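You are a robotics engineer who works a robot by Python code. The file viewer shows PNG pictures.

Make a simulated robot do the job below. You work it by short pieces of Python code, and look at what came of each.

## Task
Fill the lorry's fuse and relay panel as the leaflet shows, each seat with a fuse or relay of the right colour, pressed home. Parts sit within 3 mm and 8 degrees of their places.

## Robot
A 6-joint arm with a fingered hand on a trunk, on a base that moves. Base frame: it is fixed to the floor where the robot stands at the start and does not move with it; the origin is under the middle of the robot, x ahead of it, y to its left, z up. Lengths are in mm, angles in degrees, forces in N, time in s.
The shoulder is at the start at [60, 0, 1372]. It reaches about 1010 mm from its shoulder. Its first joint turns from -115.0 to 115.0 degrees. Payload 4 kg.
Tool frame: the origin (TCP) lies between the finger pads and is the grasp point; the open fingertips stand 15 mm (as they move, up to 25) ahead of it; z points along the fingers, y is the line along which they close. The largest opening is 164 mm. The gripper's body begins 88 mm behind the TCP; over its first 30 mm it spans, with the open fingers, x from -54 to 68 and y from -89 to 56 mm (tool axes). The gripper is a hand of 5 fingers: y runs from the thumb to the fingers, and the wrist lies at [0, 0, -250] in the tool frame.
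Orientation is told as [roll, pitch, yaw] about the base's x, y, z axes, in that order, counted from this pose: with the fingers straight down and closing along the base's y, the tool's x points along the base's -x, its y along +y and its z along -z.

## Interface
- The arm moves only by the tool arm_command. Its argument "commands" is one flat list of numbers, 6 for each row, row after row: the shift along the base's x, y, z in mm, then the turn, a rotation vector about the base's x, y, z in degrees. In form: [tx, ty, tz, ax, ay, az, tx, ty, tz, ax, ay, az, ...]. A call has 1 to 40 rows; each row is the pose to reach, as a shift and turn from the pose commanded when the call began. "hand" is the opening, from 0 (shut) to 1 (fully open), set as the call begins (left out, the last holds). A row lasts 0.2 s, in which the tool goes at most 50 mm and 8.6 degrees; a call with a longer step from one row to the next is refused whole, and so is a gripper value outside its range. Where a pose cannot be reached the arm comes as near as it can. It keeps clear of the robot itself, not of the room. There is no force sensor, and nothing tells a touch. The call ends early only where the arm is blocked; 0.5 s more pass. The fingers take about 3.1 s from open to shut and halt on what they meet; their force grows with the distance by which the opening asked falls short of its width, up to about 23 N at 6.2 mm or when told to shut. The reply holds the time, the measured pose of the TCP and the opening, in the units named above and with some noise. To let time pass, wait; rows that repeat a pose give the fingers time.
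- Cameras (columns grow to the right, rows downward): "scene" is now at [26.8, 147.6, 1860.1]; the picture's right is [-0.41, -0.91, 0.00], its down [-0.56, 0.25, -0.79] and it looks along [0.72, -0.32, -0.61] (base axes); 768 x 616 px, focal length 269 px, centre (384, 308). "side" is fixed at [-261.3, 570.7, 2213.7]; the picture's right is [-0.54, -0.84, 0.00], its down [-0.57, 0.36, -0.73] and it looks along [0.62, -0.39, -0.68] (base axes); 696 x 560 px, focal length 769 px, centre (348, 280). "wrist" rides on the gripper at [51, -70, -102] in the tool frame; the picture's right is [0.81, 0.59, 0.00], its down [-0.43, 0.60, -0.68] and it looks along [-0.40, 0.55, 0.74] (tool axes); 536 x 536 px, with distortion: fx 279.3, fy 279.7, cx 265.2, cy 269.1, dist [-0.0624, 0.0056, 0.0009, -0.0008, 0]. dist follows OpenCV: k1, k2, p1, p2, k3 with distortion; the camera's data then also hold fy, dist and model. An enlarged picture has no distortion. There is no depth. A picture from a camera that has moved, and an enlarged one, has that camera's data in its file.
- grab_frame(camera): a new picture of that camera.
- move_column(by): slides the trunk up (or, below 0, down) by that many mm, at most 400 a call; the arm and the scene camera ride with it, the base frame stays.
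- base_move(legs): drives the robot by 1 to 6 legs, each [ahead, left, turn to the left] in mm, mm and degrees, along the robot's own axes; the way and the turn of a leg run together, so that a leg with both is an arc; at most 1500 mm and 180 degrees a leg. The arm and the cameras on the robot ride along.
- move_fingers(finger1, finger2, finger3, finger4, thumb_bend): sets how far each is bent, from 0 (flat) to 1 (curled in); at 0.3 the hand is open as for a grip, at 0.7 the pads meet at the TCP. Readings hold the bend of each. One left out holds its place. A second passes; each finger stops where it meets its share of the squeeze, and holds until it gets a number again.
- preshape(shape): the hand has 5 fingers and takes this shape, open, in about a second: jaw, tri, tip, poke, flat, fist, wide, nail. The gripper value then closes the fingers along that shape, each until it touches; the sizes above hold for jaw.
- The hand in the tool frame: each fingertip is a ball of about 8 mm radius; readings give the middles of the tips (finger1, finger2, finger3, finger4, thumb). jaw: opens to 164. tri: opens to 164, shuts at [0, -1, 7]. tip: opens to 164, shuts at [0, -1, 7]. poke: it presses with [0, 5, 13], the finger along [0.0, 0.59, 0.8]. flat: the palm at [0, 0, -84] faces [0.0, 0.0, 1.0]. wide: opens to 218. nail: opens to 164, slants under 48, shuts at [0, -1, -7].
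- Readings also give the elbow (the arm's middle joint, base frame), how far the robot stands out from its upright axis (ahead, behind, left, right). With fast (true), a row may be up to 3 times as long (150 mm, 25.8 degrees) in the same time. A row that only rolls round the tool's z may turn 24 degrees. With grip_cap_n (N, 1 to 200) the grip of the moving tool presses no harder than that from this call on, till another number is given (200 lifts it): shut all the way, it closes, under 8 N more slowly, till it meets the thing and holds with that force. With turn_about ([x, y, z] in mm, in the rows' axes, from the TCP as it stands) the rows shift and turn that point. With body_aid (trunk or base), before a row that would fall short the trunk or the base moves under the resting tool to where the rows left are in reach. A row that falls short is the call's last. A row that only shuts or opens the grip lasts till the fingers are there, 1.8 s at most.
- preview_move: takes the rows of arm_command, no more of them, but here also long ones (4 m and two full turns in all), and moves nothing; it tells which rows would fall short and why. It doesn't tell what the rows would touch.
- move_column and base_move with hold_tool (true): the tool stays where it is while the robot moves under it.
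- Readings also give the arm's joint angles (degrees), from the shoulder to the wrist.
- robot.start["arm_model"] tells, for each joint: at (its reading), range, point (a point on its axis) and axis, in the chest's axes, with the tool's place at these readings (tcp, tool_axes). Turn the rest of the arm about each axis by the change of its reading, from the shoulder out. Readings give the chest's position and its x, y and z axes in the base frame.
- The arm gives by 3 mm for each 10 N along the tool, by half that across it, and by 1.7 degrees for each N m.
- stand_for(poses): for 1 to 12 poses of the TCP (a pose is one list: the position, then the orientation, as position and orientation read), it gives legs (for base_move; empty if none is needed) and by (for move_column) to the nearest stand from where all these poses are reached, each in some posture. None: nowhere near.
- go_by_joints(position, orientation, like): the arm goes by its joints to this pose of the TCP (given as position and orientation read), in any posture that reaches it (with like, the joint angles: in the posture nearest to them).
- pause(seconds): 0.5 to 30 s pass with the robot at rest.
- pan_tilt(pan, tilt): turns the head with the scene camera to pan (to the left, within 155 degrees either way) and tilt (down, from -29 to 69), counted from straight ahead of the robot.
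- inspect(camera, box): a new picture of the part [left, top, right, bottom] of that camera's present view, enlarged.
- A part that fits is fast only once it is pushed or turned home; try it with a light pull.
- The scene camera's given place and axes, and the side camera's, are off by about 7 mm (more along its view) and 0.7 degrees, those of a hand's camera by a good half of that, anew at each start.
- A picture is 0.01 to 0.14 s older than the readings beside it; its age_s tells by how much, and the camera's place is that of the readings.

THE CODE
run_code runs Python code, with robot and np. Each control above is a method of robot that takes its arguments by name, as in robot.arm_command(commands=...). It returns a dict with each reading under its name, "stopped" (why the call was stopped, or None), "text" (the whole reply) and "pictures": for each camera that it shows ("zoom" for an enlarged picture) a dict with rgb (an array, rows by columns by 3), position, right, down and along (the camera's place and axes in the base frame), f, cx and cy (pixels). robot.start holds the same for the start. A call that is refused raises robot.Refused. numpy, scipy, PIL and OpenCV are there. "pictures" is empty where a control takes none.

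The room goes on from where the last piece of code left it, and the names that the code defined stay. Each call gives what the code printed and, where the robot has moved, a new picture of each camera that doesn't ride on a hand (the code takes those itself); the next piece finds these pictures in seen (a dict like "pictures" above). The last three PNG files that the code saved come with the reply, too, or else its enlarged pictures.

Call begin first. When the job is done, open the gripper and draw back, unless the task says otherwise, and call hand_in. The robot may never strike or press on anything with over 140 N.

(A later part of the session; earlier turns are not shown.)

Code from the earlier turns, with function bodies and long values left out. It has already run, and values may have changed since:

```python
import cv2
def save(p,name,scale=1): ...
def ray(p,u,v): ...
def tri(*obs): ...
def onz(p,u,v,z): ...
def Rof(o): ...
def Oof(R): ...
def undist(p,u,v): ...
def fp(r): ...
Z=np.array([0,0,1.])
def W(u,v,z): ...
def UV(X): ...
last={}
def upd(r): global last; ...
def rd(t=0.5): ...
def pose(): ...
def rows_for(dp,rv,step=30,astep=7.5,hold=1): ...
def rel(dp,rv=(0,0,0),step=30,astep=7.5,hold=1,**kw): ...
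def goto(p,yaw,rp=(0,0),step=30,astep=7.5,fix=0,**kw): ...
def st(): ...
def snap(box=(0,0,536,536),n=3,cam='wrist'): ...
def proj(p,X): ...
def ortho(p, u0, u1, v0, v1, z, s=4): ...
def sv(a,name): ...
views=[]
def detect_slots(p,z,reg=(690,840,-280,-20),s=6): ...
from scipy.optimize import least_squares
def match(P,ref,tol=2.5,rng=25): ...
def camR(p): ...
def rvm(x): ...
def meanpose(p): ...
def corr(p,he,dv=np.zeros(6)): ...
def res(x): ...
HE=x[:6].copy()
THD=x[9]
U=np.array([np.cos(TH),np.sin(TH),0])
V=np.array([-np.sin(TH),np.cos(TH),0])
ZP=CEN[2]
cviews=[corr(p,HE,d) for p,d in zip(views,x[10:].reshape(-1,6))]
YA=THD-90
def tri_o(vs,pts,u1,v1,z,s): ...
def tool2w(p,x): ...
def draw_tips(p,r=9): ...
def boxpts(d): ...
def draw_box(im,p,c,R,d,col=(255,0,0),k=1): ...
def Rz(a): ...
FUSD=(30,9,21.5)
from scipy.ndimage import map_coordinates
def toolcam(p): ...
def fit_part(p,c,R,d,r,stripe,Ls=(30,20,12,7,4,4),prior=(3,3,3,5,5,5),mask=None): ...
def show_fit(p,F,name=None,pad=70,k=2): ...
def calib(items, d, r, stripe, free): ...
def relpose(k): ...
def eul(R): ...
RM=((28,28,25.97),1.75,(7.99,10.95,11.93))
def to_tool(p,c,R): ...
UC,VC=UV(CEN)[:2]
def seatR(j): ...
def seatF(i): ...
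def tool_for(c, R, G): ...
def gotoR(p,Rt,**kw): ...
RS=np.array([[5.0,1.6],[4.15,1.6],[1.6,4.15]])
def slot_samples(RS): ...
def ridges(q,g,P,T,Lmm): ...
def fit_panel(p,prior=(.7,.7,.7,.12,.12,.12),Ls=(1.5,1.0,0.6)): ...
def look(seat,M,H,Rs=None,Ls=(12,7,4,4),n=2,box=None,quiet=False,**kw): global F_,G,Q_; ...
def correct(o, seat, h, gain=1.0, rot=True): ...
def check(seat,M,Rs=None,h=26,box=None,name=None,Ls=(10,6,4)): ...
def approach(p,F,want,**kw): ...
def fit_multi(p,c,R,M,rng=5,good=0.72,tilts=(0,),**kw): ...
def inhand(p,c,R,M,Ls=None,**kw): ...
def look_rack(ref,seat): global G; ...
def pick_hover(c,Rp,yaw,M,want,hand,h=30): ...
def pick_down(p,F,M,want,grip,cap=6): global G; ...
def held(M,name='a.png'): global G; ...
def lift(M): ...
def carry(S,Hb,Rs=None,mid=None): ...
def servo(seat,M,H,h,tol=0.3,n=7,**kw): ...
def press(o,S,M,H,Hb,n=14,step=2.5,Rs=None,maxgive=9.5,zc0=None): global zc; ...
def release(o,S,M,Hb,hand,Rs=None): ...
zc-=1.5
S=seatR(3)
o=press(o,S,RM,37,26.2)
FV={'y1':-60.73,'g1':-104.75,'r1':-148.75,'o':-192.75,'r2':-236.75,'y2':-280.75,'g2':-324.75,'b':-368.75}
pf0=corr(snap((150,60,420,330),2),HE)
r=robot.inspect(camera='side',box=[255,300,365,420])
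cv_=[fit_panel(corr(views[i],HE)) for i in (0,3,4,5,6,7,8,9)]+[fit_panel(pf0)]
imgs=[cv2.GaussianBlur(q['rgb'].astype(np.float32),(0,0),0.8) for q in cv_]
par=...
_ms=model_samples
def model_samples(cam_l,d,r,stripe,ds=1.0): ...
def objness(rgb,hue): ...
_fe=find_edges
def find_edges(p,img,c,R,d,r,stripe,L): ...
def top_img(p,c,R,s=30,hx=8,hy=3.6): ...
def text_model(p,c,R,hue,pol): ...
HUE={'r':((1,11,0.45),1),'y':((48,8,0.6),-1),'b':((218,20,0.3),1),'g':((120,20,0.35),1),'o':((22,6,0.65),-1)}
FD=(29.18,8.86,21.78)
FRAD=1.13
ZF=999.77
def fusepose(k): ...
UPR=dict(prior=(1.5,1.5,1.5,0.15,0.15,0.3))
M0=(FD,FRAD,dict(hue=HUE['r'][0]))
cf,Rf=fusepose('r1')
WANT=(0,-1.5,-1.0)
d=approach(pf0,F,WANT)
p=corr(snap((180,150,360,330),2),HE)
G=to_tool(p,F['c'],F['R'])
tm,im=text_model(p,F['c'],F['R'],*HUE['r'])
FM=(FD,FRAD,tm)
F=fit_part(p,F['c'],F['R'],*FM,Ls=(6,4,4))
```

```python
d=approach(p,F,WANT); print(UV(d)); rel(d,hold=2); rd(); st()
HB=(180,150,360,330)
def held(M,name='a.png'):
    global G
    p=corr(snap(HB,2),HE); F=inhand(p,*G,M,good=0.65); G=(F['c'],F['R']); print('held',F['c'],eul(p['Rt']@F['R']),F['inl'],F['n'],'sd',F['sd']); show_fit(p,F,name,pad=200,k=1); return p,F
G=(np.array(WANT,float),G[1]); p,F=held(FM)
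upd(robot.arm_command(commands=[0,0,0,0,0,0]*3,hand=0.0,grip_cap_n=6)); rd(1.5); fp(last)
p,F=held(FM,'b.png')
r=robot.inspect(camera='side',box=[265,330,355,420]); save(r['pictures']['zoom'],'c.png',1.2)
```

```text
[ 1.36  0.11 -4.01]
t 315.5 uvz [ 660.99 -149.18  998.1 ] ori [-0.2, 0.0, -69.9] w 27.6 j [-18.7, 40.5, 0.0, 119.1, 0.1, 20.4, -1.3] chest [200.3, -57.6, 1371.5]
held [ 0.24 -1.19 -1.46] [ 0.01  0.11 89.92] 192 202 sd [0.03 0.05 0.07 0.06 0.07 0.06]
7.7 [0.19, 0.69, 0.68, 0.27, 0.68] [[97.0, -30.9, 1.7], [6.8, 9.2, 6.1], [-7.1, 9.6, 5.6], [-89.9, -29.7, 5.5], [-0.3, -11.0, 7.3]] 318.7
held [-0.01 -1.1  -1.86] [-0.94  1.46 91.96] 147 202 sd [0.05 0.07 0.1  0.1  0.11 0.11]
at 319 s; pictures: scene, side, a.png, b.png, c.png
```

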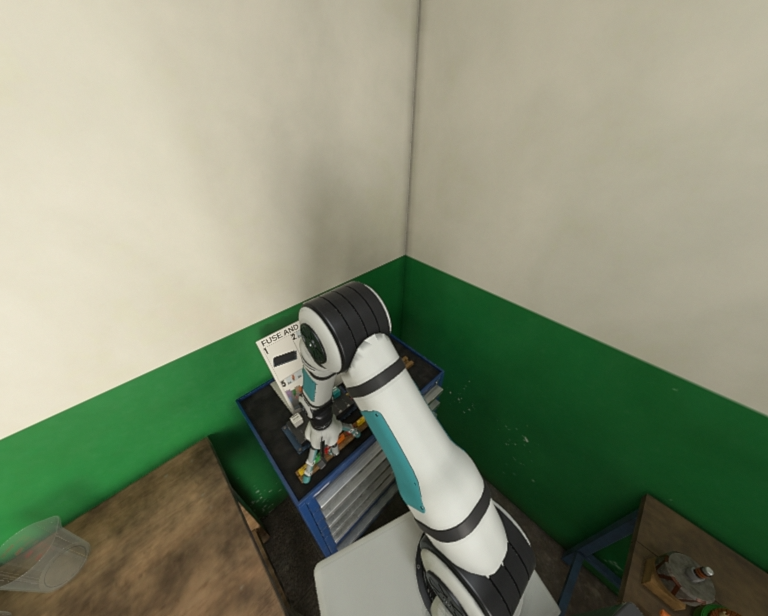

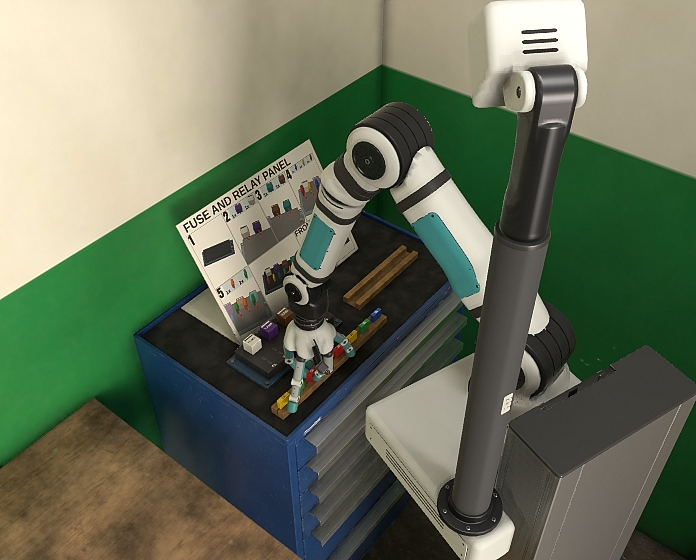

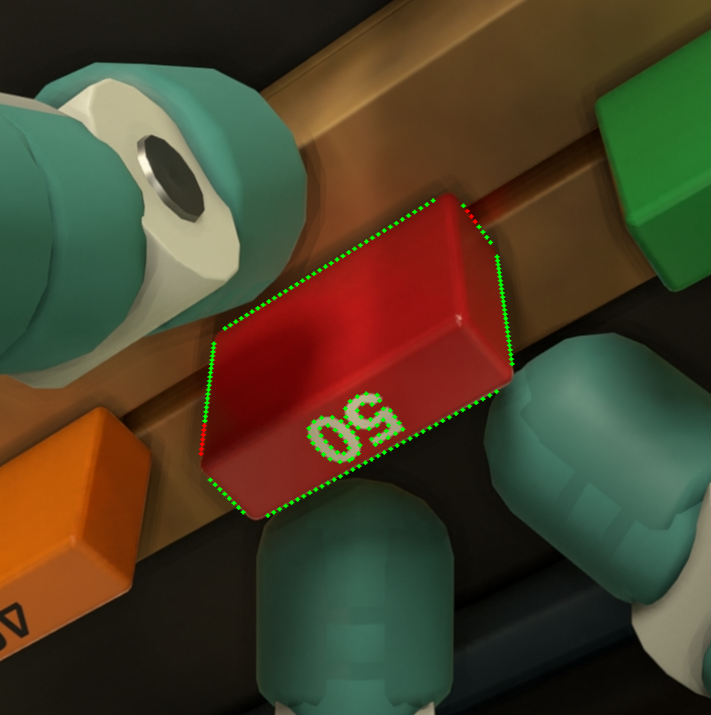

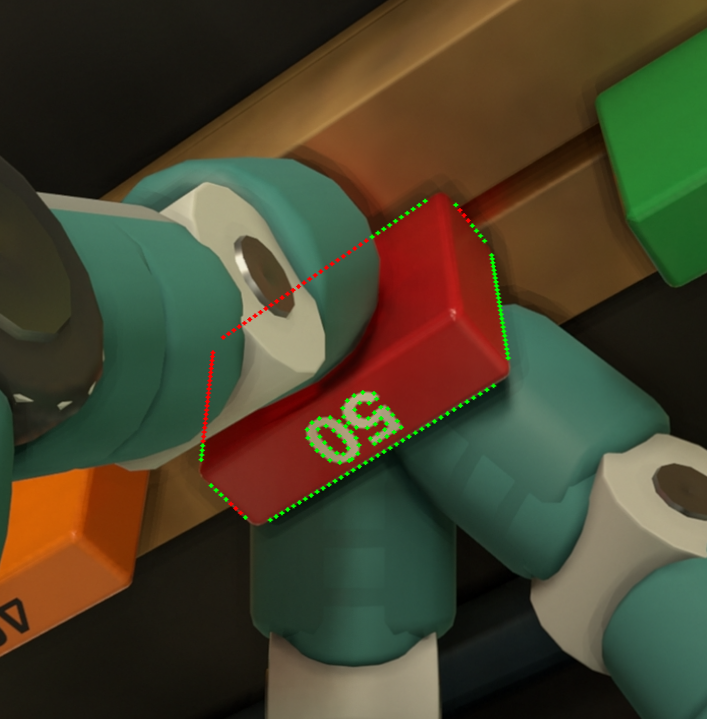

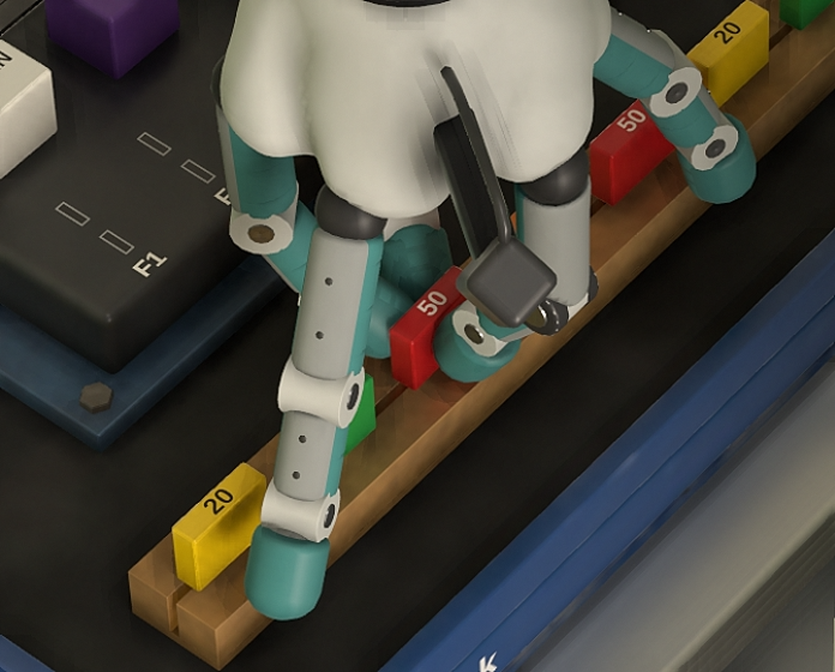

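```python
rel([0,0,16],step=4); rel([0,0,20],step=10,grip_cap_n=200); rd(1.5); fp(last); p,F=held(FM)
def leaf_img(p,u0,sl,v0=-290,v1=-160,z0=1000,z1=1060,s=3):
    zz=z1-np.arange(int((z1-z0)*s))/s; vv=v1-np.arange(int((v1-v0)*s))/s
    X=(u0+sl*(zz-1020))[:,None,None]*U+vv[None,:,None]*V+zz[:,None,None]*Z
    m=proj(p,X).astype(np.float32); return cv2.remap(p['rgb'],m[...,0],m[...,1],cv2.INTER_LINEAR)
def hp(a): a=a.astype(np.float32).mean(2); return np.clip(cv2.GaussianBlur(a,(0,0),1.2)-cv2.GaussianBlur(a,(0,0),5),-10,10)
best=[]
for u0 in np.arange(865,895,1.):
    for sl in np.arange(0.4,0.76,0.03):
        a,b,c_=[hp(leaf_img(cviews[i],u0,sl)) for i in (0,1,3)]
        best.append(((a*b).mean()+(a*c_).mean()+(b*c_).mean(),u0,sl))
best.sort(reverse=True); print(np.array(best[:4]))
sv(np.vstack([leaf_img(cviews[i],*best[0][1:]) for i in (0,1,3)]),'b.png')
```

```text
7.3 [0.17, 0.69, 0.69, 0.27, 0.68] [[100.4, -31.7, -0.3], [5.9, 7.9, 5.9], [-5.7, 9.3, 6.0], [-89.1, -30.0, 4.6], [0.4, -10.1, 6.0]] 322.3
held [ 0.33 -1.52 -2.66] [-1.33  2.64 92.12] 150 202 sd [0.04 0.06 0.08 0.09 0.08 0.1 ]
[[ 75.01 881.     0.55]
 [ 74.71 882.     0.52]
 [ 74.64 881.     0.52]
 [ 74.61 881.     0.58]]
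at 322 s; pictures: scene, side, a.png, b.png
```

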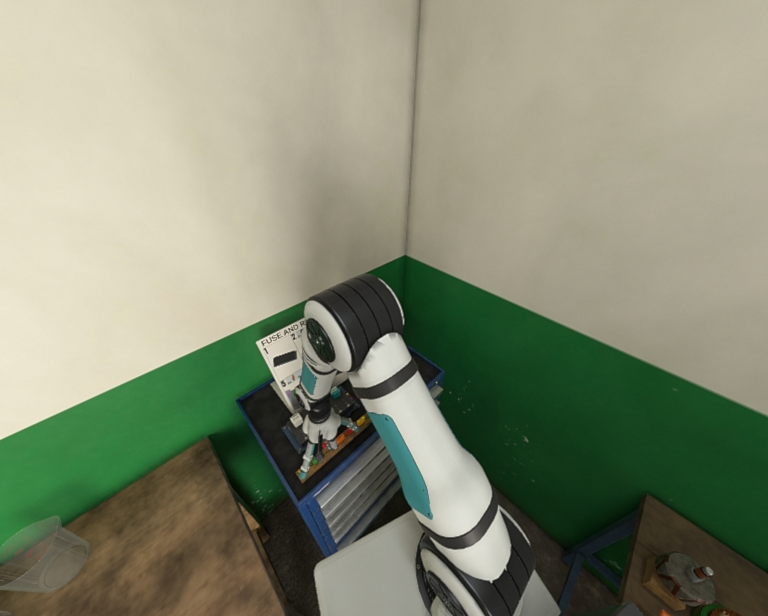

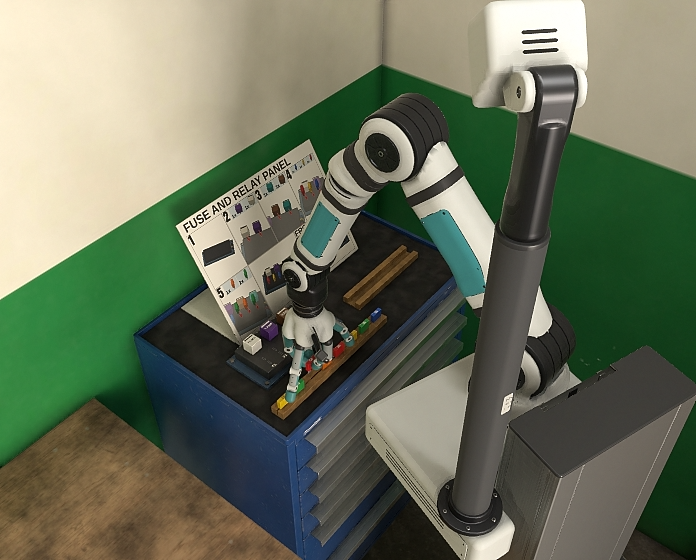

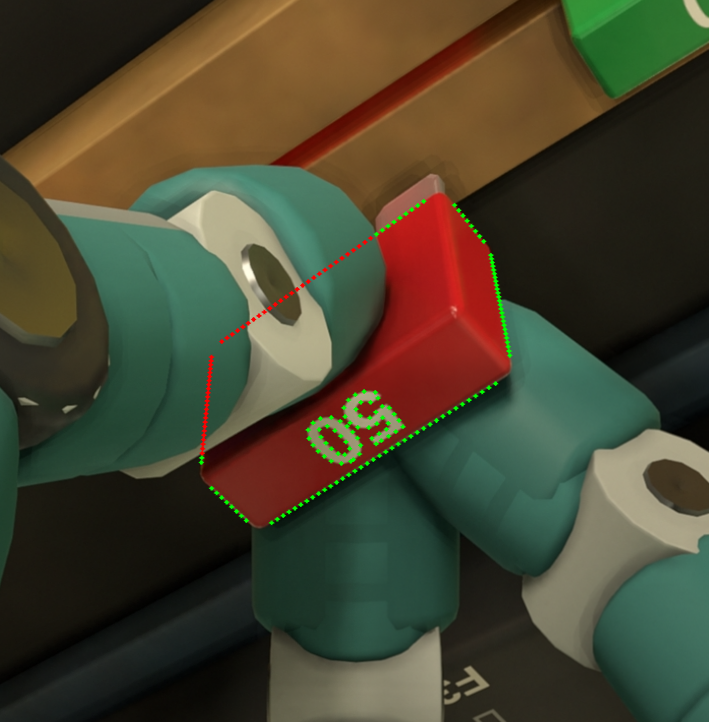

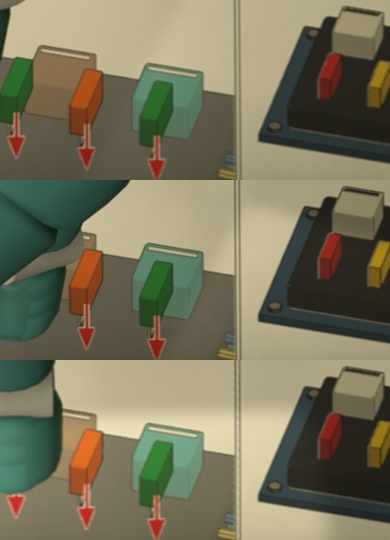

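```python
def label_model(qs,s=20):
    u0,u1,v0,v1=UC-28,UC-15.5,VC-95,VC+95
    gs=[]
    for q in qs:
        g=ortho(q,u0,u1,v0,v1,ZP,s).astype(np.float32).mean(2); bg=cv2.GaussianBlur(cv2.morphologyEx(g,cv2.MORPH_OPEN,np.ones((61,61),np.uint8)),(0,0),10); g=g-bg
        out=np.zeros_like(g)
        for i in range(6):
            a=int((v1-(VC+85-34*i+7))*s); b=a+14*s; out[:,a:b]=g[:,a:b]/np.percentile(g[:,a:b],92)
        gs.append(out)
    g=cv2.GaussianBlur(np.median(gs,0).astype(np.float32),(0,0),1.5); m=(g>0.55).astype(np.uint8)
    gx=cv2.Sobel(g,cv2.CV_32F,1,0,ksize=7); gy=cv2.Sobel(g,cv2.CV_32F,0,1,ksize=7); P=[];N=[]
    for cc in cv2.findContours(m,cv2.RETR_LIST,cv2.CHAIN_APPROX_NONE)[0]:
        cc=cc[:,0]
        if len(cc)<150 or cc[:,1].min()<3 or cc[:,1].max()>g.shape[0]-4: continue
        for x_,y_ in cc[::22]:
            n=gx[y_,x_]*V+gy[y_,x_]*U; n/=np.linalg.norm(n); P.append(W(u1-y_/s,v1-x_/s,ZP)+0.025*n); N.append(n)
    return np.array(P),np.array(N),(g.clip(0,1)*255).astype(np.uint8)
LP,LN,lim=label_model([fit_panel(corr(views[i],HE)) for i in (1,2,3,6,8)]); print(len(LP)); sv(cv2.resize(lim,None,fx=0.35,fy=0.35),'b.png')
LI=np.round((VC+85-LP@V)/34).astype(int)
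def label_edges(q,g,Lpx):
    x=proj(q,LP); t=proj(q,LP+0.1*np.cross(Z,LN))-x; t/=np.linalg.norm(t,axis=1)[:,None]; n=np.c_[-t[:,1],t[:,0]]
    n*=np.sign((n*(proj(q,LP+0.1*LN)-x)).sum(1))[:,None]
    s=np.arange(-Lpx-1,Lpx+1.01,0.5); xx=x[:,None]+s[None,:,None]*n[:,None]; prof=map_coordinates(g,[xx[...,1],xx[...,0]],order=1,cval=0)
    gr=prof[:,:-4]-prof[:,4:]; ss=s[2:-2]; i=gr[:,1:-1].argmax(1)+1; j=np.arange(len(i))
    a,b,c_=gr[j,i-1],gr[j,i],gr[j,i+1]; off=np.clip(0.5*(a-c_)/np.minimum(a-2*b+c_,-1e-6),-1,1)
    ok=(b>0.2*prof.max(1))&(b>12)&(x.min(1)>15)&(x[:,0]<g.shape[1]-15)&(x[:,1]<g.shape[0]-15)
    fr=np.bincount(LI,ok,6)/np.bincount(LI); ok&=fr[LI]>0.45
    return x+(ss[i]+0.5*off)[:,None]*n,n,ok
def fit_panel(p,prior=(.6,.6,.6,.1,.1,.1),Ls=(1.2,0.8,0.6,0.5)):
    g=cv2.GaussianBlur(p['rgb'].astype(np.float32).mean(2),(0,0),0.7); P,T,I,S=slot_samples(RS)
    top=g-cv2.morphologyEx(g,cv2.MORPH_OPEN,np.ones((25,25),np.uint8)); top=cv2.GaussianBlur(np.minimum(top/(g+10),0.5),(0,0),1.0); best=(-1e9,)
    Pin=LP-0.3*LN; Pout=LP+0.3*LN; Ps=np.array([(U if a==0 else V)*s for k,a,s in S])
    def smp(X): xx=proj(p,X); return map_coordinates(top,[xx[:,1],xx[:,0]],order=1,cval=0).sum()
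    for du in np.arange(-3,3.1,0.25):
        for dv in np.arange(-3,3.1,0.25):
            o=du*U+dv*V; s_=smp(P-o)-0.5*smp(P+0.7*Ps-o)-0.5*smp(P-0.7*Ps-o)+smp(Pin-o)-smp(Pout-o)
            if s_>best[0]: best=(s_,du,dv)
    x=np.r_[best[1]*U+best[2]*V,0,0,0]; PA=np.r_[P,LP]
    for L in Ls:
        q=corr(p,HE,x); e,n,ok,sc=ridges(q,g,P,T,L); sg=max(0.5,L)
        cnt=np.bincount(I,ok,28); ok&=cnt[I]>=5
        e2,n2,ok2=label_edges(q,g,max(2,round(L*4))); e=np.r_[e,e2];n=np.r_[n,n2];ok=np.r_[ok,ok2]; w=np.r_[np.ones(len(P)),np.full(len(LP),0.6)]
        def f(x):
            rr=(w*((proj(corr(p,HE,x),PA)-e)*n).sum(1))[ok]/sg
            return np.r_[np.sign(rr)*np.sqrt(np.log1p(rr**2)),x/np.array(prior)]
        so=least_squares(f,x); x=so.x
    q=corr(p,HE,x); rr=((proj(q,PA)-e)*n).sum(1); inl=ok&(abs(rr)<1.2); ns=len(P)
    nsl=int((np.bincount(I,inl[:ns],28)>=5).sum()); nl=int((np.bincount(LI,inl[ns:],6)>=15).sum())
    q['pf']=dict(dv=x,inl=int(inl.sum()),slots=nsl+2*nl,nl=nl,rms=float(np.sqrt(np.mean(rr[inl]**2))),sd=np.sqrt(np.diag(np.linalg.inv(so.jac.T@so.jac))),x=proj(q,PA),ok=inl)
    return q
def show_all(name='a.png'):
    im=Q_['rgb'].copy()
    for xs,oks in ((Q_['pf']['x'],Q_['pf']['ok']),(F_['x'],F_['okk'])):
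        for x_,o in zip(xs,oks):
            if o: cv2.circle(im,tuple(np.round(x_).astype(int).tolist()),1,(0,255,255),-1)
    sv(im,name)
upd(robot.move_fingers(finger1=0.0)); rd(0.5); fp(last)
RSF=Rz(THD+180); HF=34.4; HBF=21.78
rel([0,0,50]); goto(W(690,-130,1090),THD)
S=seatF(0); carry(S,HBF,RSF); BOX=(130,30,440,340)
o=look(S,FM,HF,Rs=RSF); print(Q_['pf']['dv'],Q_['pf']['sd'],Q_['pf']['nl']); show_all()
r=robot.inspect(camera='side',box=[215,285,335,400]); save(r['pictures']['zoom'],'c.png',1.2)
```

```text
232
96.6 [0.09, 0.69, 0.69, 0.27, 0.68] [[107.6, -34.5, -5.9], [5.9, 7.9, 5.9], [-5.7, 9.3, 6.0], [-89.1, -30.0, 4.6], [0.4, -10.1, 6.0]] 323.7
target [ 755.01 -113.33 1078.21] [-1.66  2.59 17.86]
t 332.0 uvz [ 754.94 -113.65 1043.2 ] ori [-1.3, 2.5, 17.7] w 96.7 j [-23.2, 43.9, 0.0, 100.1, -1.6, 38.5, -83.2] chest [200.8, -56.8, 1372.6]
top [-0.8  -0.15 52.23] pins [-0.78 -0.02 17.83] rot [ 0.22 -0.03 -0.52] | G [ 0.41 -1.68 -3.15] inl 149 slots 11 rms 0.22 0.35 tcpz 1043.2 w 96.7
[ 0.25  0.32 -0.65 -0.01  0.   -0.01] [0.07 0.07 0.07 0.08 0.09 0.03] 3
at 332 s; pictures: scene, side, b.png, a.png, c.png
```

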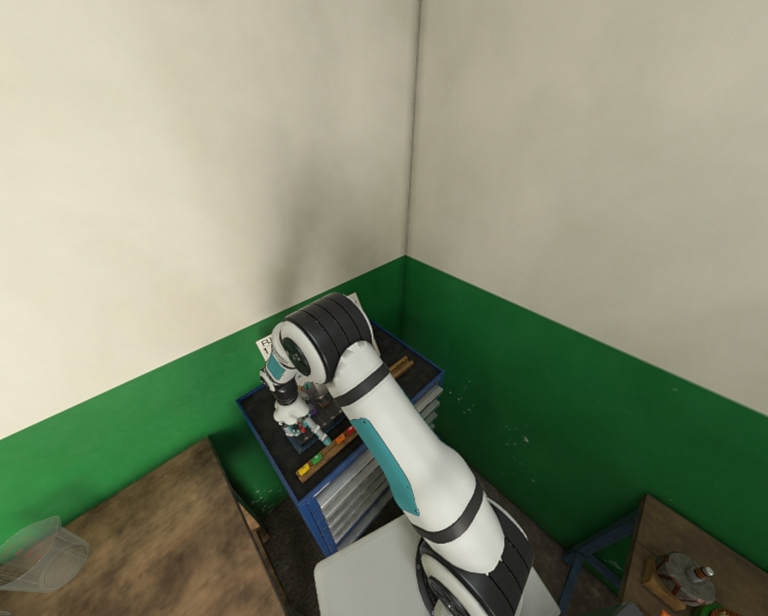

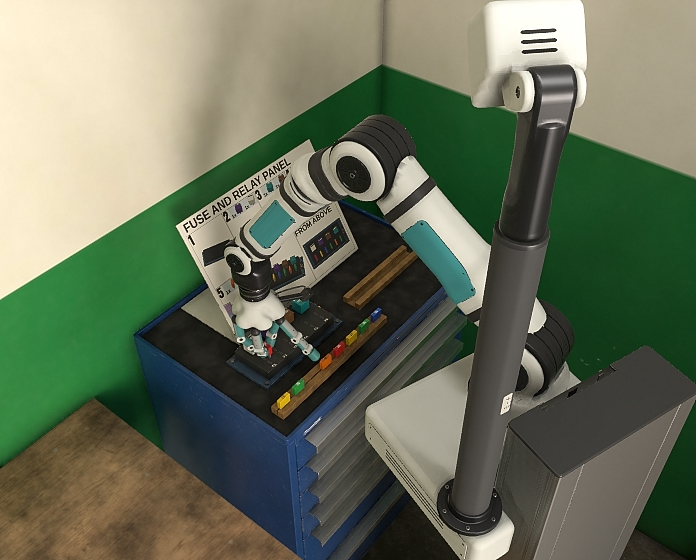

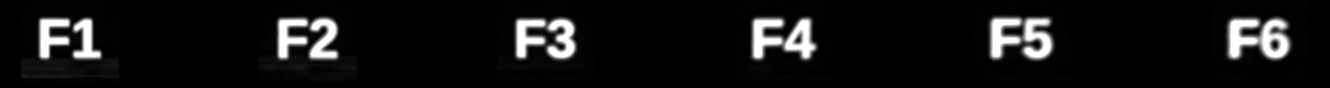

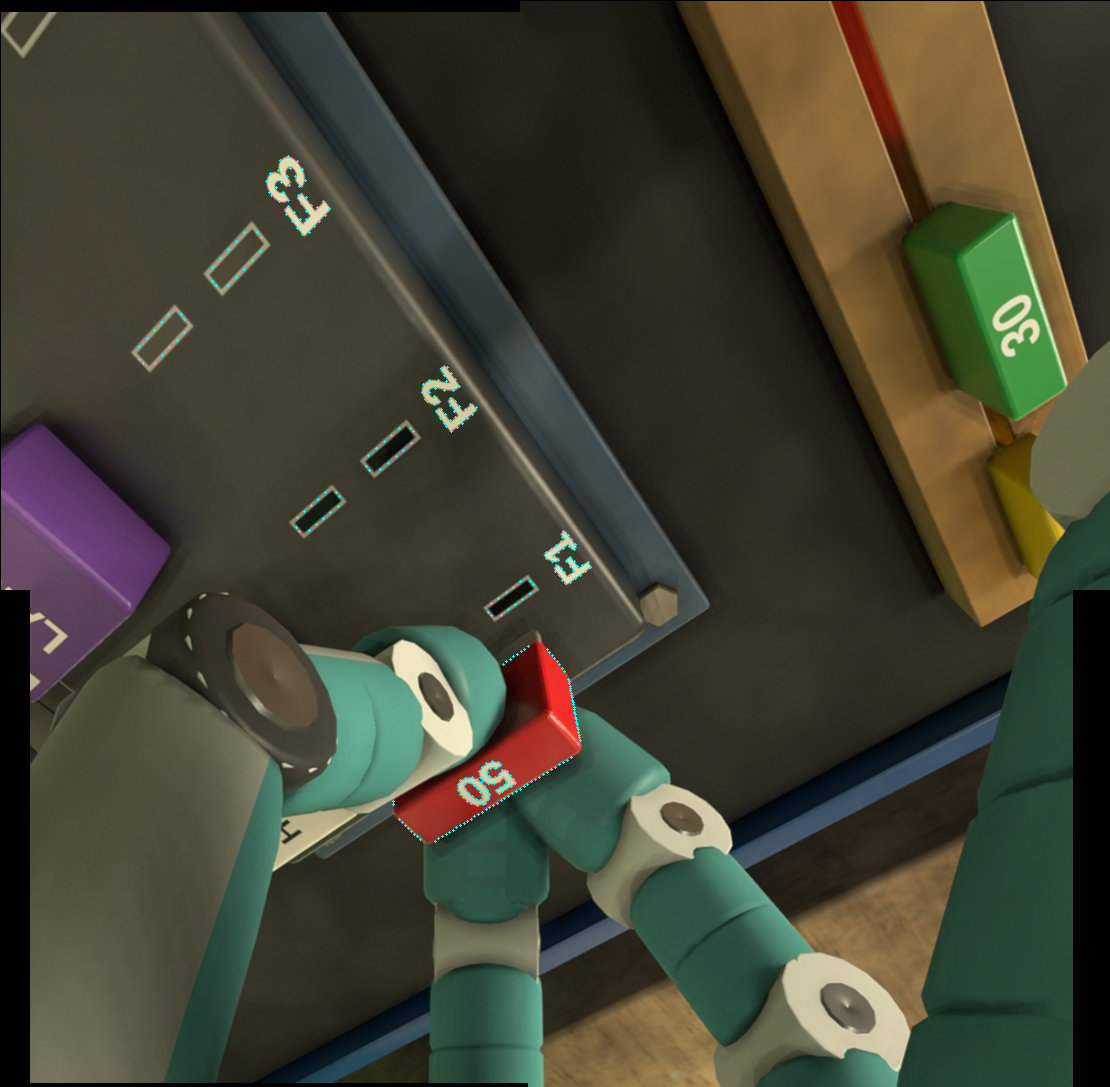

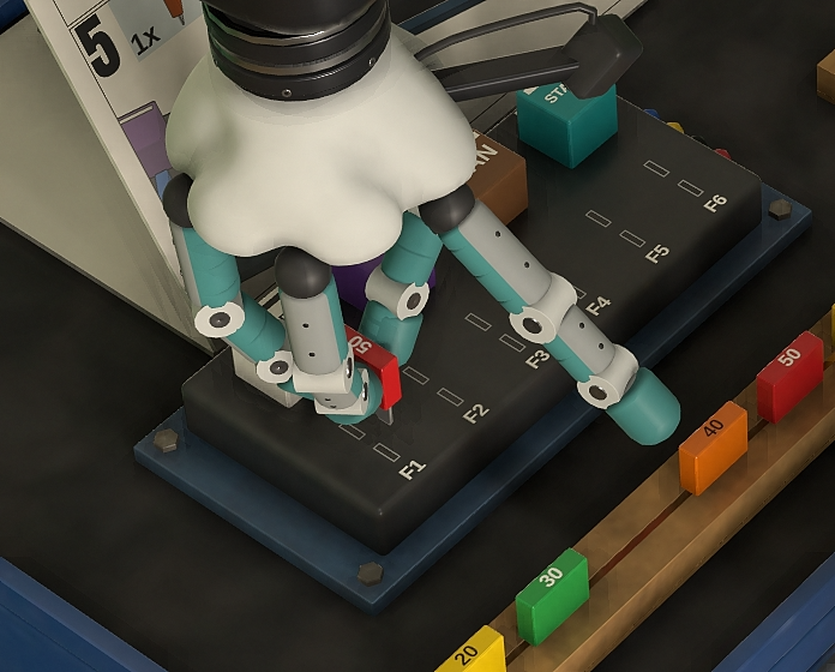

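```python
o=servo(S,FM,HF,2.5,Rs=RSF); fp(last)
z=robot.inspect(camera='wrist',box=[225,165,325,265])['pictures']['zoom']; save(z,'a.png',1.6)
r=robot.inspect(camera='side',box=[235,325,295,385]); save(r['pictures']['zoom'],'c.png',1.2)
```

```text
top [-0.81 -0.15 52.24] pins [-0.78 -0.02 17.84] rot [ 0.22 -0.04 -0.53] | G [ 0.41 -1.68 -3.16] inl 148 slots 11 rms 0.21 0.35 tcpz 1043.2 w 96.7
top [ 0.44  0.56 37.9 ] pins [0.41 0.68 3.51] rot [ 0.19  0.04 -0.04] | G [ 0.41 -1.68 -3.17] inl 148 slots 11 rms 0.20 0.38 tcpz 1028.8 w 96.7
top [ 0.42  0.33 36.57] pins [0.38 0.47 2.17] rot [ 0.24  0.08 -0.03] | G [ 0.41 -1.68 -3.17] inl 148 slots 11 rms 0.20 0.39 tcpz 1027.5 w 96.7
top [ 0.41 -0.46 36.44] pins [ 0.38 -0.33  2.04] rot [ 0.23  0.05 -0.03] | G [ 0.41 -1.68 -3.17] inl 148 slots 11 rms 0.20 0.39 tcpz 1027.4 w 96.7
top [ 0.41 -0.46 36.47] pins [ 0.38 -0.33  2.07] rot [ 0.22  0.04 -0.03] | G [ 0.41 -1.69 -3.17] inl 148 slots 11 rms 0.20 0.39 tcpz 1027.4 w 96.7
top [-0.18  0.02 37.34] pins [-0.22  0.14  2.94] rot [ 0.19  0.07 -0.03] | G [ 0.41 -1.68 -3.16] inl 148 slots 11 rms 0.20 0.39 tcpz 1028.3 w 96.7
96.7 [0.09, 0.69, 0.69, 0.27, 0.68] [[107.6, -34.5, -5.9], [5.9, 7.9, 5.9], [-5.7, 9.3, 6.0], [-89.1, -30.0, 4.6], [0.4, -10.1, 6.0]] 338.5
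at 339 s; pictures: scene, side, a.png, c.png
```

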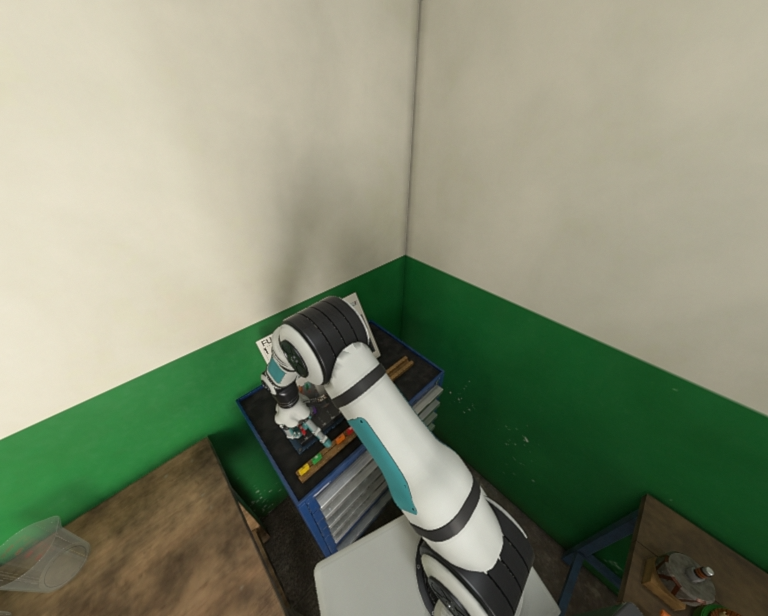

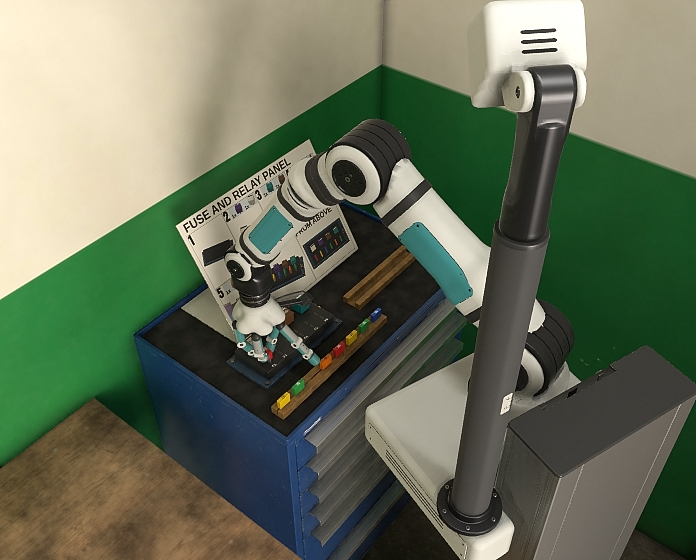

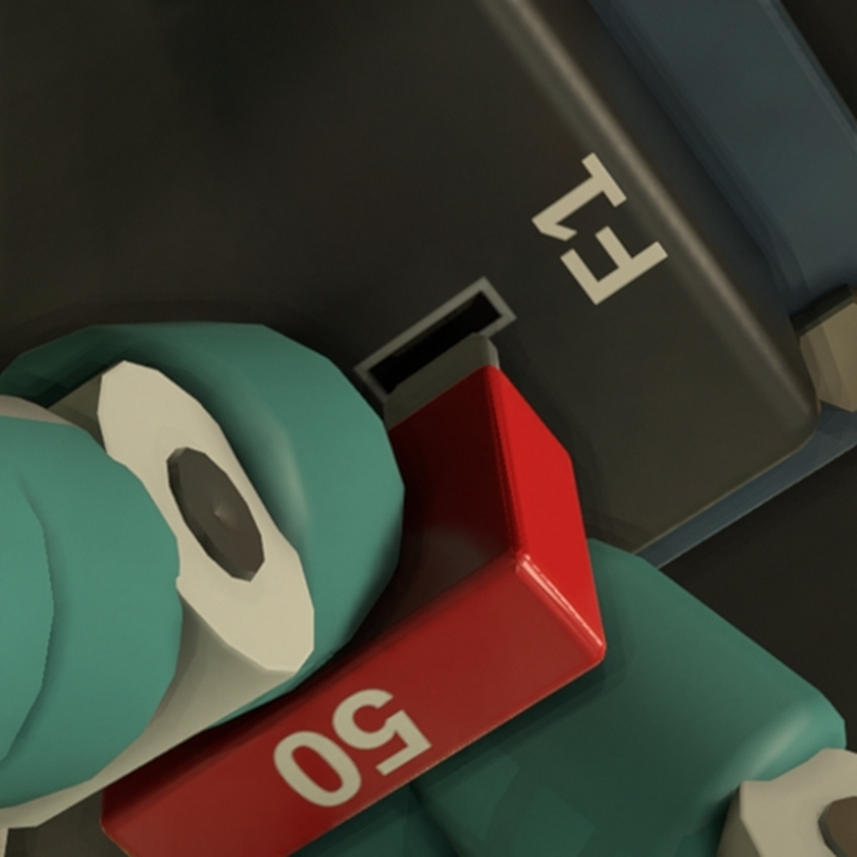

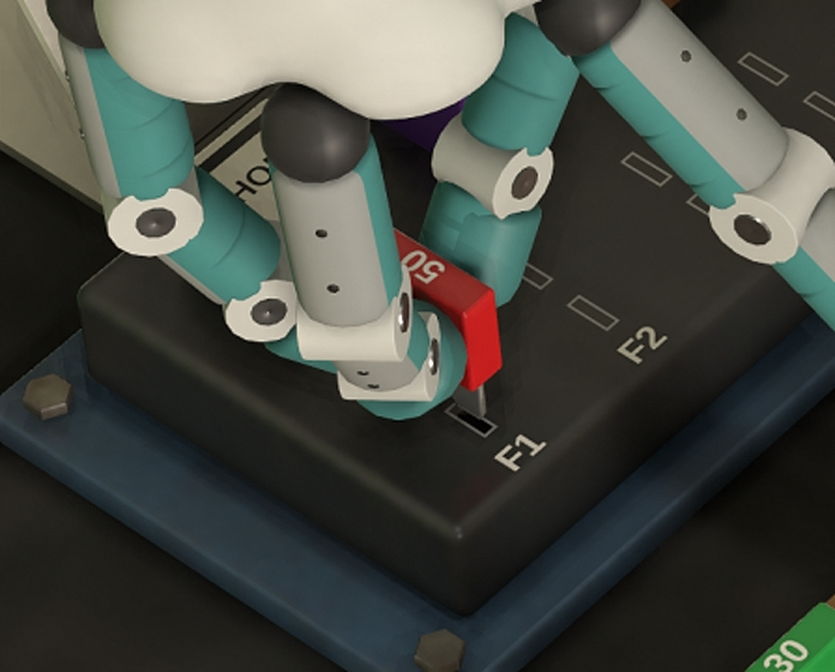

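```python
o=press(o,S,FM,HF,HBF,Rs=RSF); fp(last)
z=robot.inspect(camera='wrist',box=[215,165,335,285])['pictures']['zoom']; save(z,'a.png',1.6)
r=robot.inspect(camera='side',box=[225,315,325,405]); save(r['pictures']['zoom'],'c.png',1.2)
```

```text
top [-0.54 -0.01 34.55] pins [-0.58  0.15  0.15] rot [ 0.26  0.07 -0.03] | G [ 0.41 -1.68 -3.16] inl 148 slots 11 rms 0.20 0.39 tcpz 1025.5 w 96.7
     give -0.3
top [ 0.22 -0.07 32.61] pins [ 0.03 -0.03 -1.79] rot [ 0.06  0.31 -0.24] | G [ 0.35 -1.6  -3.17] inl 149 slots 11 rms 0.22 0.40 tcpz 1023.5 w 96.7
     give 0.3
top [ 0.32  0.52 31.05] pins [ 0.    0.01 -3.35] rot [-0.85  0.53 -0.25] | G [ 0.32 -1.45 -3.39] inl 148 slots 11 rms 0.20 0.40 tcpz 1021.8 w 96.7
     give 1.0
top [ 0.27  0.58 29.06] pins [-0.11 -0.44 -5.33] rot [-1.7   0.63 -0.19] | G [ 0.39 -1.47 -3.55] inl 147 slots 11 rms 0.22 0.40 tcpz 1019.6 w 96.7
     give 1.3
top [ 0.53  0.4  27.97] pins [-0.11 -0.31 -6.42] rot [-1.17  1.05 -0.23] | G [ 0.36 -1.43 -3.7 ] inl 146 slots 11 rms 0.19 0.41 tcpz 1018.4 w 96.7
     give 2.6
top [ 0.24  0.2  27.25] pins [-0.16 -0.65 -7.14] rot [-1.42  0.67 -0.13] | G [ 0.47 -1.53 -4.06] inl 147 slots 10 rms 0.28 0.43 tcpz 1017.3 w 96.7
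     give 4.0
top [ 0.51  0.32 26.19] pins [-0.18 -0.4  -8.19] rot [-1.2   1.16 -0.18] | G [ 0.36 -1.52 -4.25] inl 149 slots 10 rms 0.22 0.43 tcpz 1016.0 w 96.7
     give 5.3
top [ 0.46  0.11 22.39] pins [ -0.25  -0.33 -12.  ] rot [-0.74  1.18 -0.21] | G [ 0.29 -1.55 -4.05] inl 149 slots 10 rms 0.23 0.44 tcpz 1012.4 w 96.7
     give 4.2
top [ 0.06  0.24 21.98] pins [ -0.1   -0.35 -12.41] rot [-0.99  0.26 -0.19] | G [ 0.53 -1.72 -4.41] inl 146 slots 10 rms 0.21 0.44 tcpz 1011.7 w 96.6
     give 5.9
home
96.6 [0.09, 0.7, 0.7, 0.27, 0.68] [[107.6, -34.5, -5.9], [5.9, 7.9, 5.9], [-6.3, 7.8, 5.0], [-89.1, -30.0, 4.6], [0.4, -10.1, 6.0]] 349.3
at 349 s; pictures: scene, side, a.png, c.png
```

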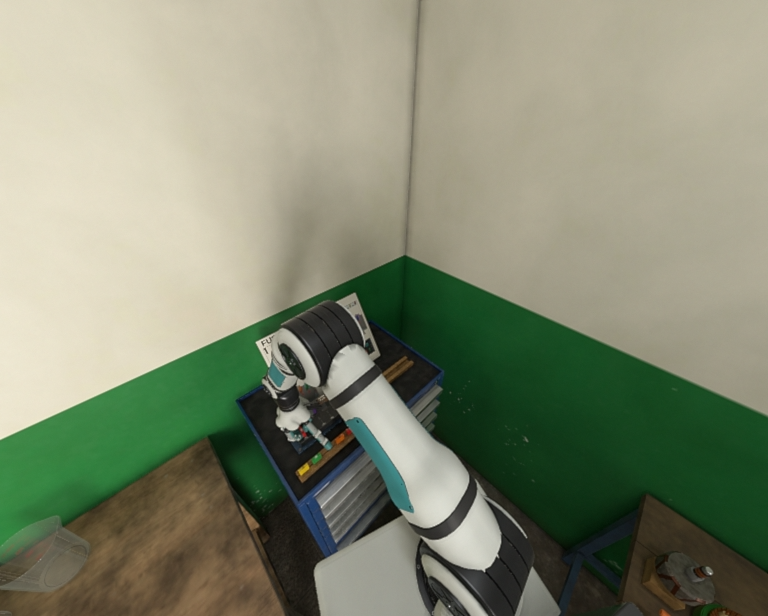

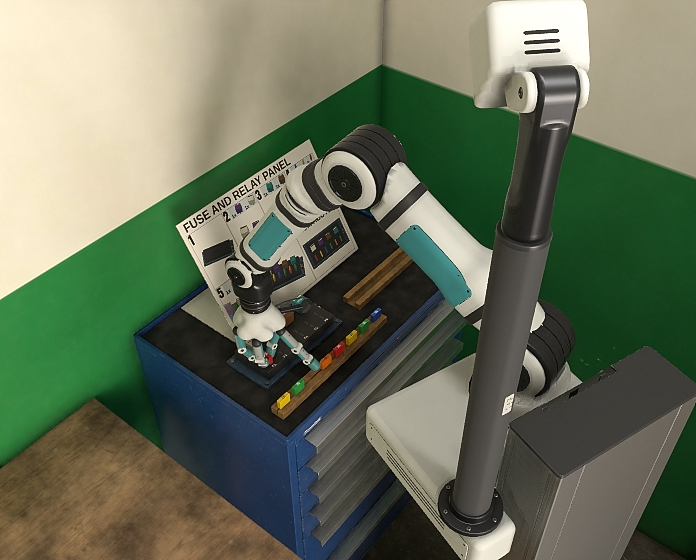

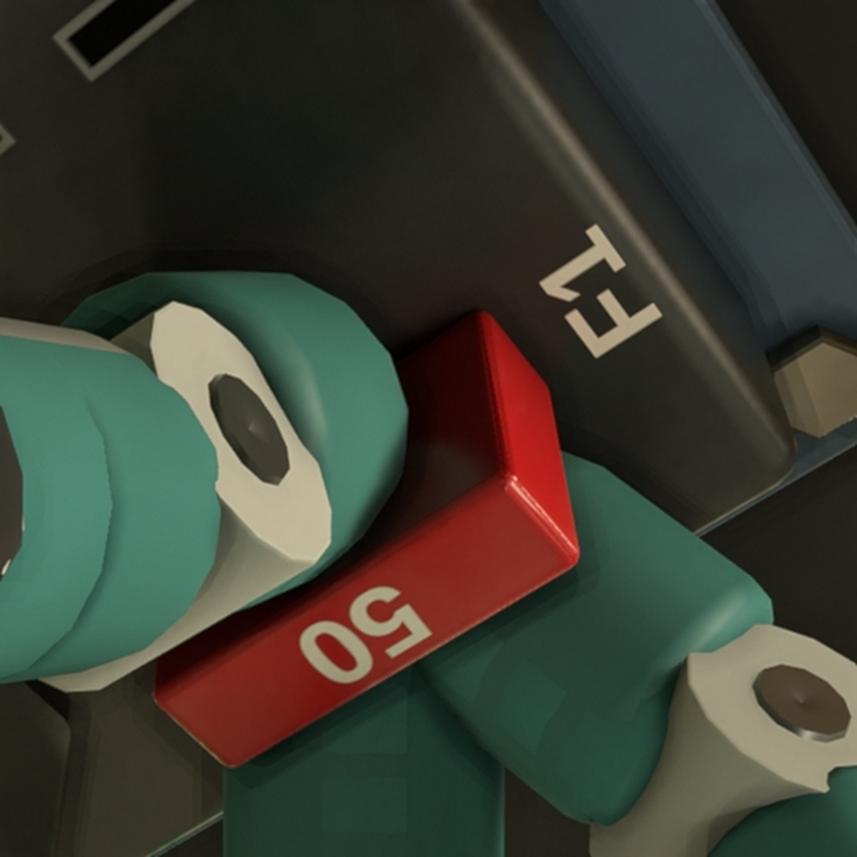

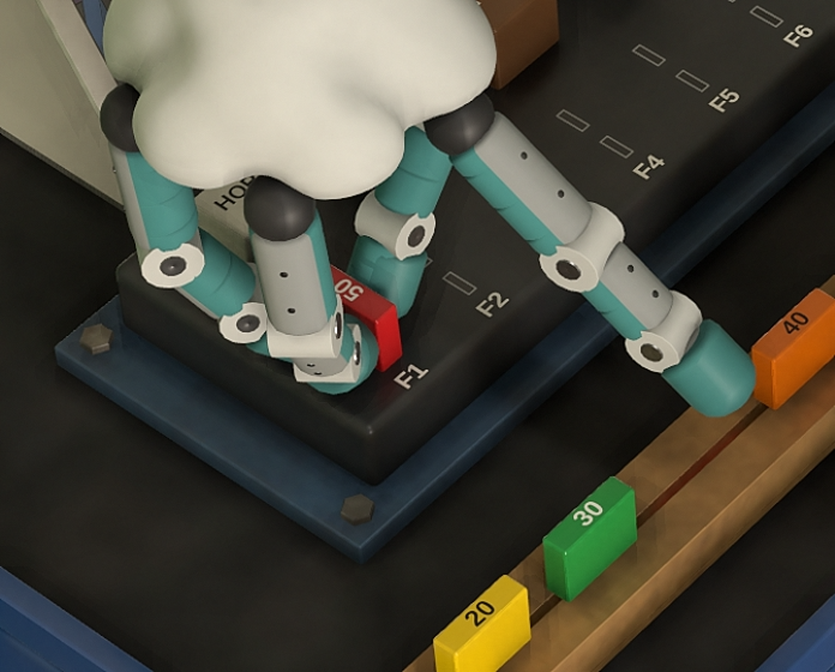

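```python
zz=dict(z); zz=toolcam(zz); o_,d_=ray(zz,802/1.6,703/1.6); nrm=np.array([0.809,-0.588,0]); rad=np.array([0.588,0.809,0])
for off in (6,7,8,9):
    X=o_+d_*(off-o_@nrm)/(d_@nrm); print(off,'r',X@rad,'z',X[2])
rel(-1.5*Z,hold=2); zc-=1.5; rd(); o=look(S,FM,HF,Rs=RSF)
def release_f(o,S):
    rel(Z*(o['q']['tt'][2]-zc+0.3),step=4,hold=2)
    upd(robot.move_fingers(finger2=0.66,finger3=0.66,thumb_bend=0.655)); rd(1); fp(last)
    q,F=check(S,FM,Rs=RSF,h=HBF,name='a.png')
    return q,F
q,F=release_f(o,S); print(to_tool(q,F['c'],F['R'])[0])
r=robot.inspect(camera='side',box=[225,315,305,395]); save(r['pictures']['zoom'],'c.png',1.2)
```

```text
6 r 27.944661886248767 z -5.613182254760048
7 r 27.186930161767066 z -6.962780757558221
8 r 26.429198437285354 z -8.31237926035638
9 r 25.671466712803653 z -9.661977763154553
top [ 0.02  0.07 22.  ] pins [ -0.18  -0.33 -12.4 ] rot [-0.66  0.32 -0.16] | G [ 0.62 -1.68 -4.58] inl 147 slots 10 rms 0.22 0.44 tcpz 1011.5 w 96.7
97.6 [0.08, 0.66, 0.66, 0.27, 0.64] [[110.2, -36.1, -10.0], [9.0, 13.4, 5.8], [-9.7, 13.1, 6.6], [-89.1, -30.0, 4.6], [0.1, -19.3, 5.5]] 353.7
check top [-0.11 -0.12 21.99] [   0.11   -0.19 -179.99] inl 174 202 slots 10
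[ 0.7  -2.48 -4.22]
at 354 s; pictures: scene, side, a.png, c.png
```

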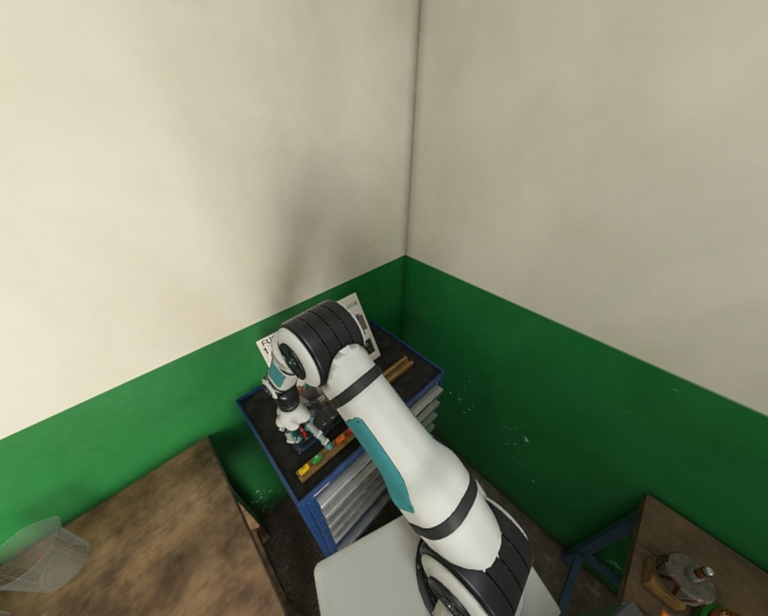

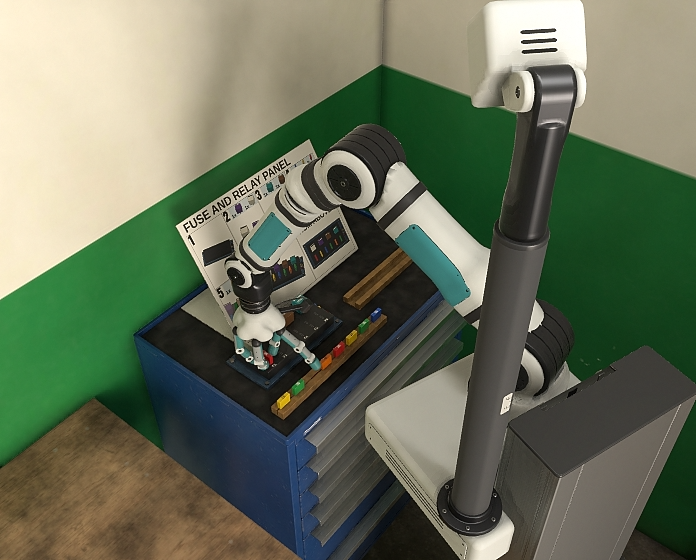

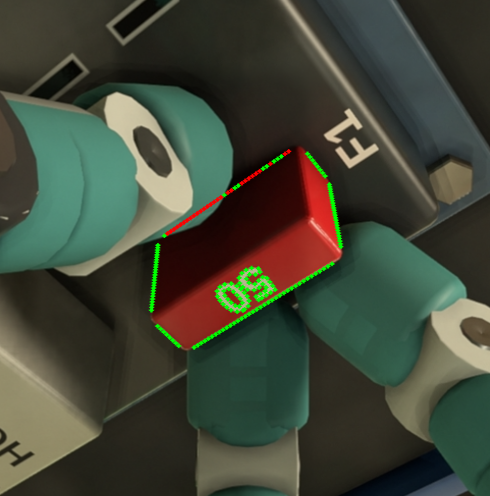

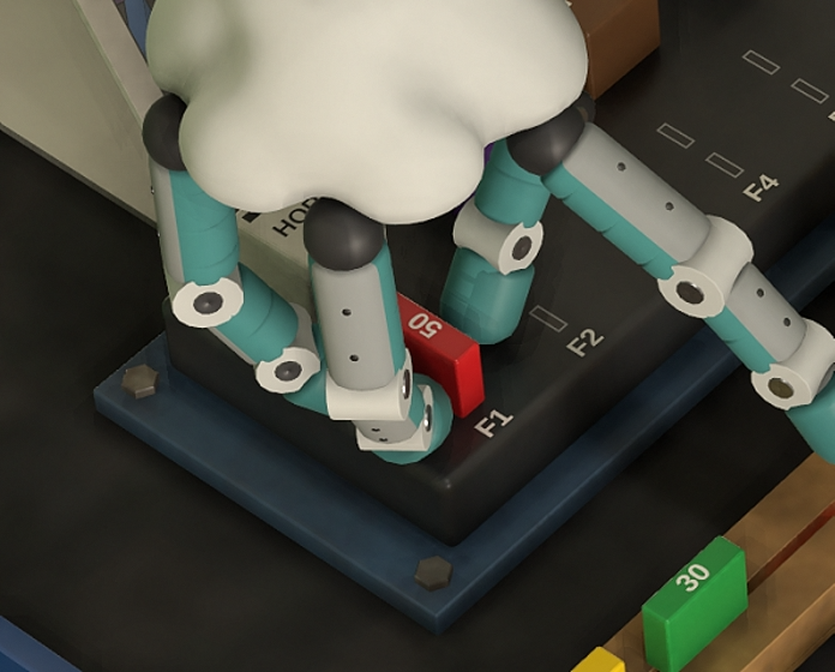

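```python
def withdraw():
    rel(Z*20,step=7); rel(Z*25); rel(-50*U+Z*30)
WANT=(0,-1.3,1.3)
def pick_fuse(k):
    global G,FM
    cf,Rf=fusepose(k); hue=HUE[k[0]]; M0=(FD,FRAD,dict(hue=hue[0]))
    t=cf-Rof([0,0,YA])@np.array(WANT)
    goto(W(690,FV[k],1090),YA); goto(t+Z*45,YA,hand=0.17,grip_cap_n=200); goto(t+Z*14,YA,fix=1,step=15); rd(); fp(last)
    p=corr(snap((170,120,370,320),2),HE); F=fit_part(p,cf,Rf,*M0,Ls=(15,10,6,4,4),prior=(1,1,0.2,0.15,0.15,0.3)); print('hover',UV(F['c']-cf),F['inl'],F['n'],to_tool(p,F['c'],F['R'])[0])
    assert F['inl']>60 and np.linalg.norm(F['c']-cf)<3
    rel(approach(p,F,WANT),step=5,hold=2); rd()
    for i in range(3):
        p=corr(snap(HB,2),HE); F=fit_part(p,cf,Rf,*M0,Ls=(15,10,6,4,4),**UPR); G=to_tool(p,F['c'],F['R']); print('down',UV(F['c']-cf),eul(F['R']),F['inl'],F['n'],G[0])
        assert F['inl']>85
        d=approach(p,F,WANT)
        if abs(d).max()<0.7 or i==2: break
        rel(d*0.8,hold=2); rd()
    tm,im=text_model(p,F['c'],F['R'],*hue); FM=(FD,FRAD,tm); show_fit(p,fit_part(p,F['c'],F['R'],*FM,Ls=(4,4)),'b.png',pad=150,k=1)
    upd(robot.arm_command(commands=[0,0,0,0,0,0]*3,hand=0.0,grip_cap_n=6)); rd(1.5); fp(last)
    p,F=held(FM); assert F['inl']>0.5*F['n']
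    rel([0,0,2],hold=4,grip_cap_n=200); rd(1)
    rel([0,0,16],step=4); rel([0,0,18],step=10); rd(1); fp(last); p,F=held(FM)
    return p,F
withdraw()
p,F=pick_fuse('y1')
r=robot.inspect(camera='side',box=[235,330,335,430]); save(r['pictures']['zoom'],'c.png',1.2)
```

```text
27.2 [0.0, 0.63, 0.63, 0.0, 0.63] [[112.9, -36.4, -11.0], [12.8, 18.6, 7.2], [-13.0, 16.7, 6.6], [-112.8, -36.4, -11.0], [0.0, -21.5, 5.6]] 363.0
hover [ 0.93 -0.9  -0.16] 112 142 [-0.42 -0.73 15.73]
down [ 0.59 -0.8  -0.25] [-0.03  0.04 89.89] 138 142 [-0.18 -0.73  2.32]
down [ 0.54 -0.51 -0.85] [-0.05  0.03 89.93] 137 142 [-0.08 -1.35  1.32]
5.0 [0.18, 0.68, 0.68, 0.18, 0.68] [[97.7, -31.8, 0.3], [7.1, 9.8, 6.5], [-6.2, 9.7, 6.9], [-97.6, -32.2, 1.2], [0.1, -12.3, 7.0]] 369.0
held [-0.14 -1.72  1.21] [ 0.01 -0.82 89.04] 146 198 sd [0.04 0.06 0.09 0.09 0.09 0.11]
5.3 [0.27, 0.69, 0.69, 0.2, 0.68] [[89.2, -29.2, 5.3], [5.9, 8.0, 6.8], [-6.1, 8.2, 7.3], [-95.0, -30.2, 3.4], [0.2, -10.2, 6.1]] 374.9
held [ 0.05 -1.39  0.44] [ 2.1   0.27 89.42] 132 198 sd [0.04 0.06 0.09 0.11 0.09 0.14]
at 375 s; pictures: scene, side, b.png, a.png, c.png
```

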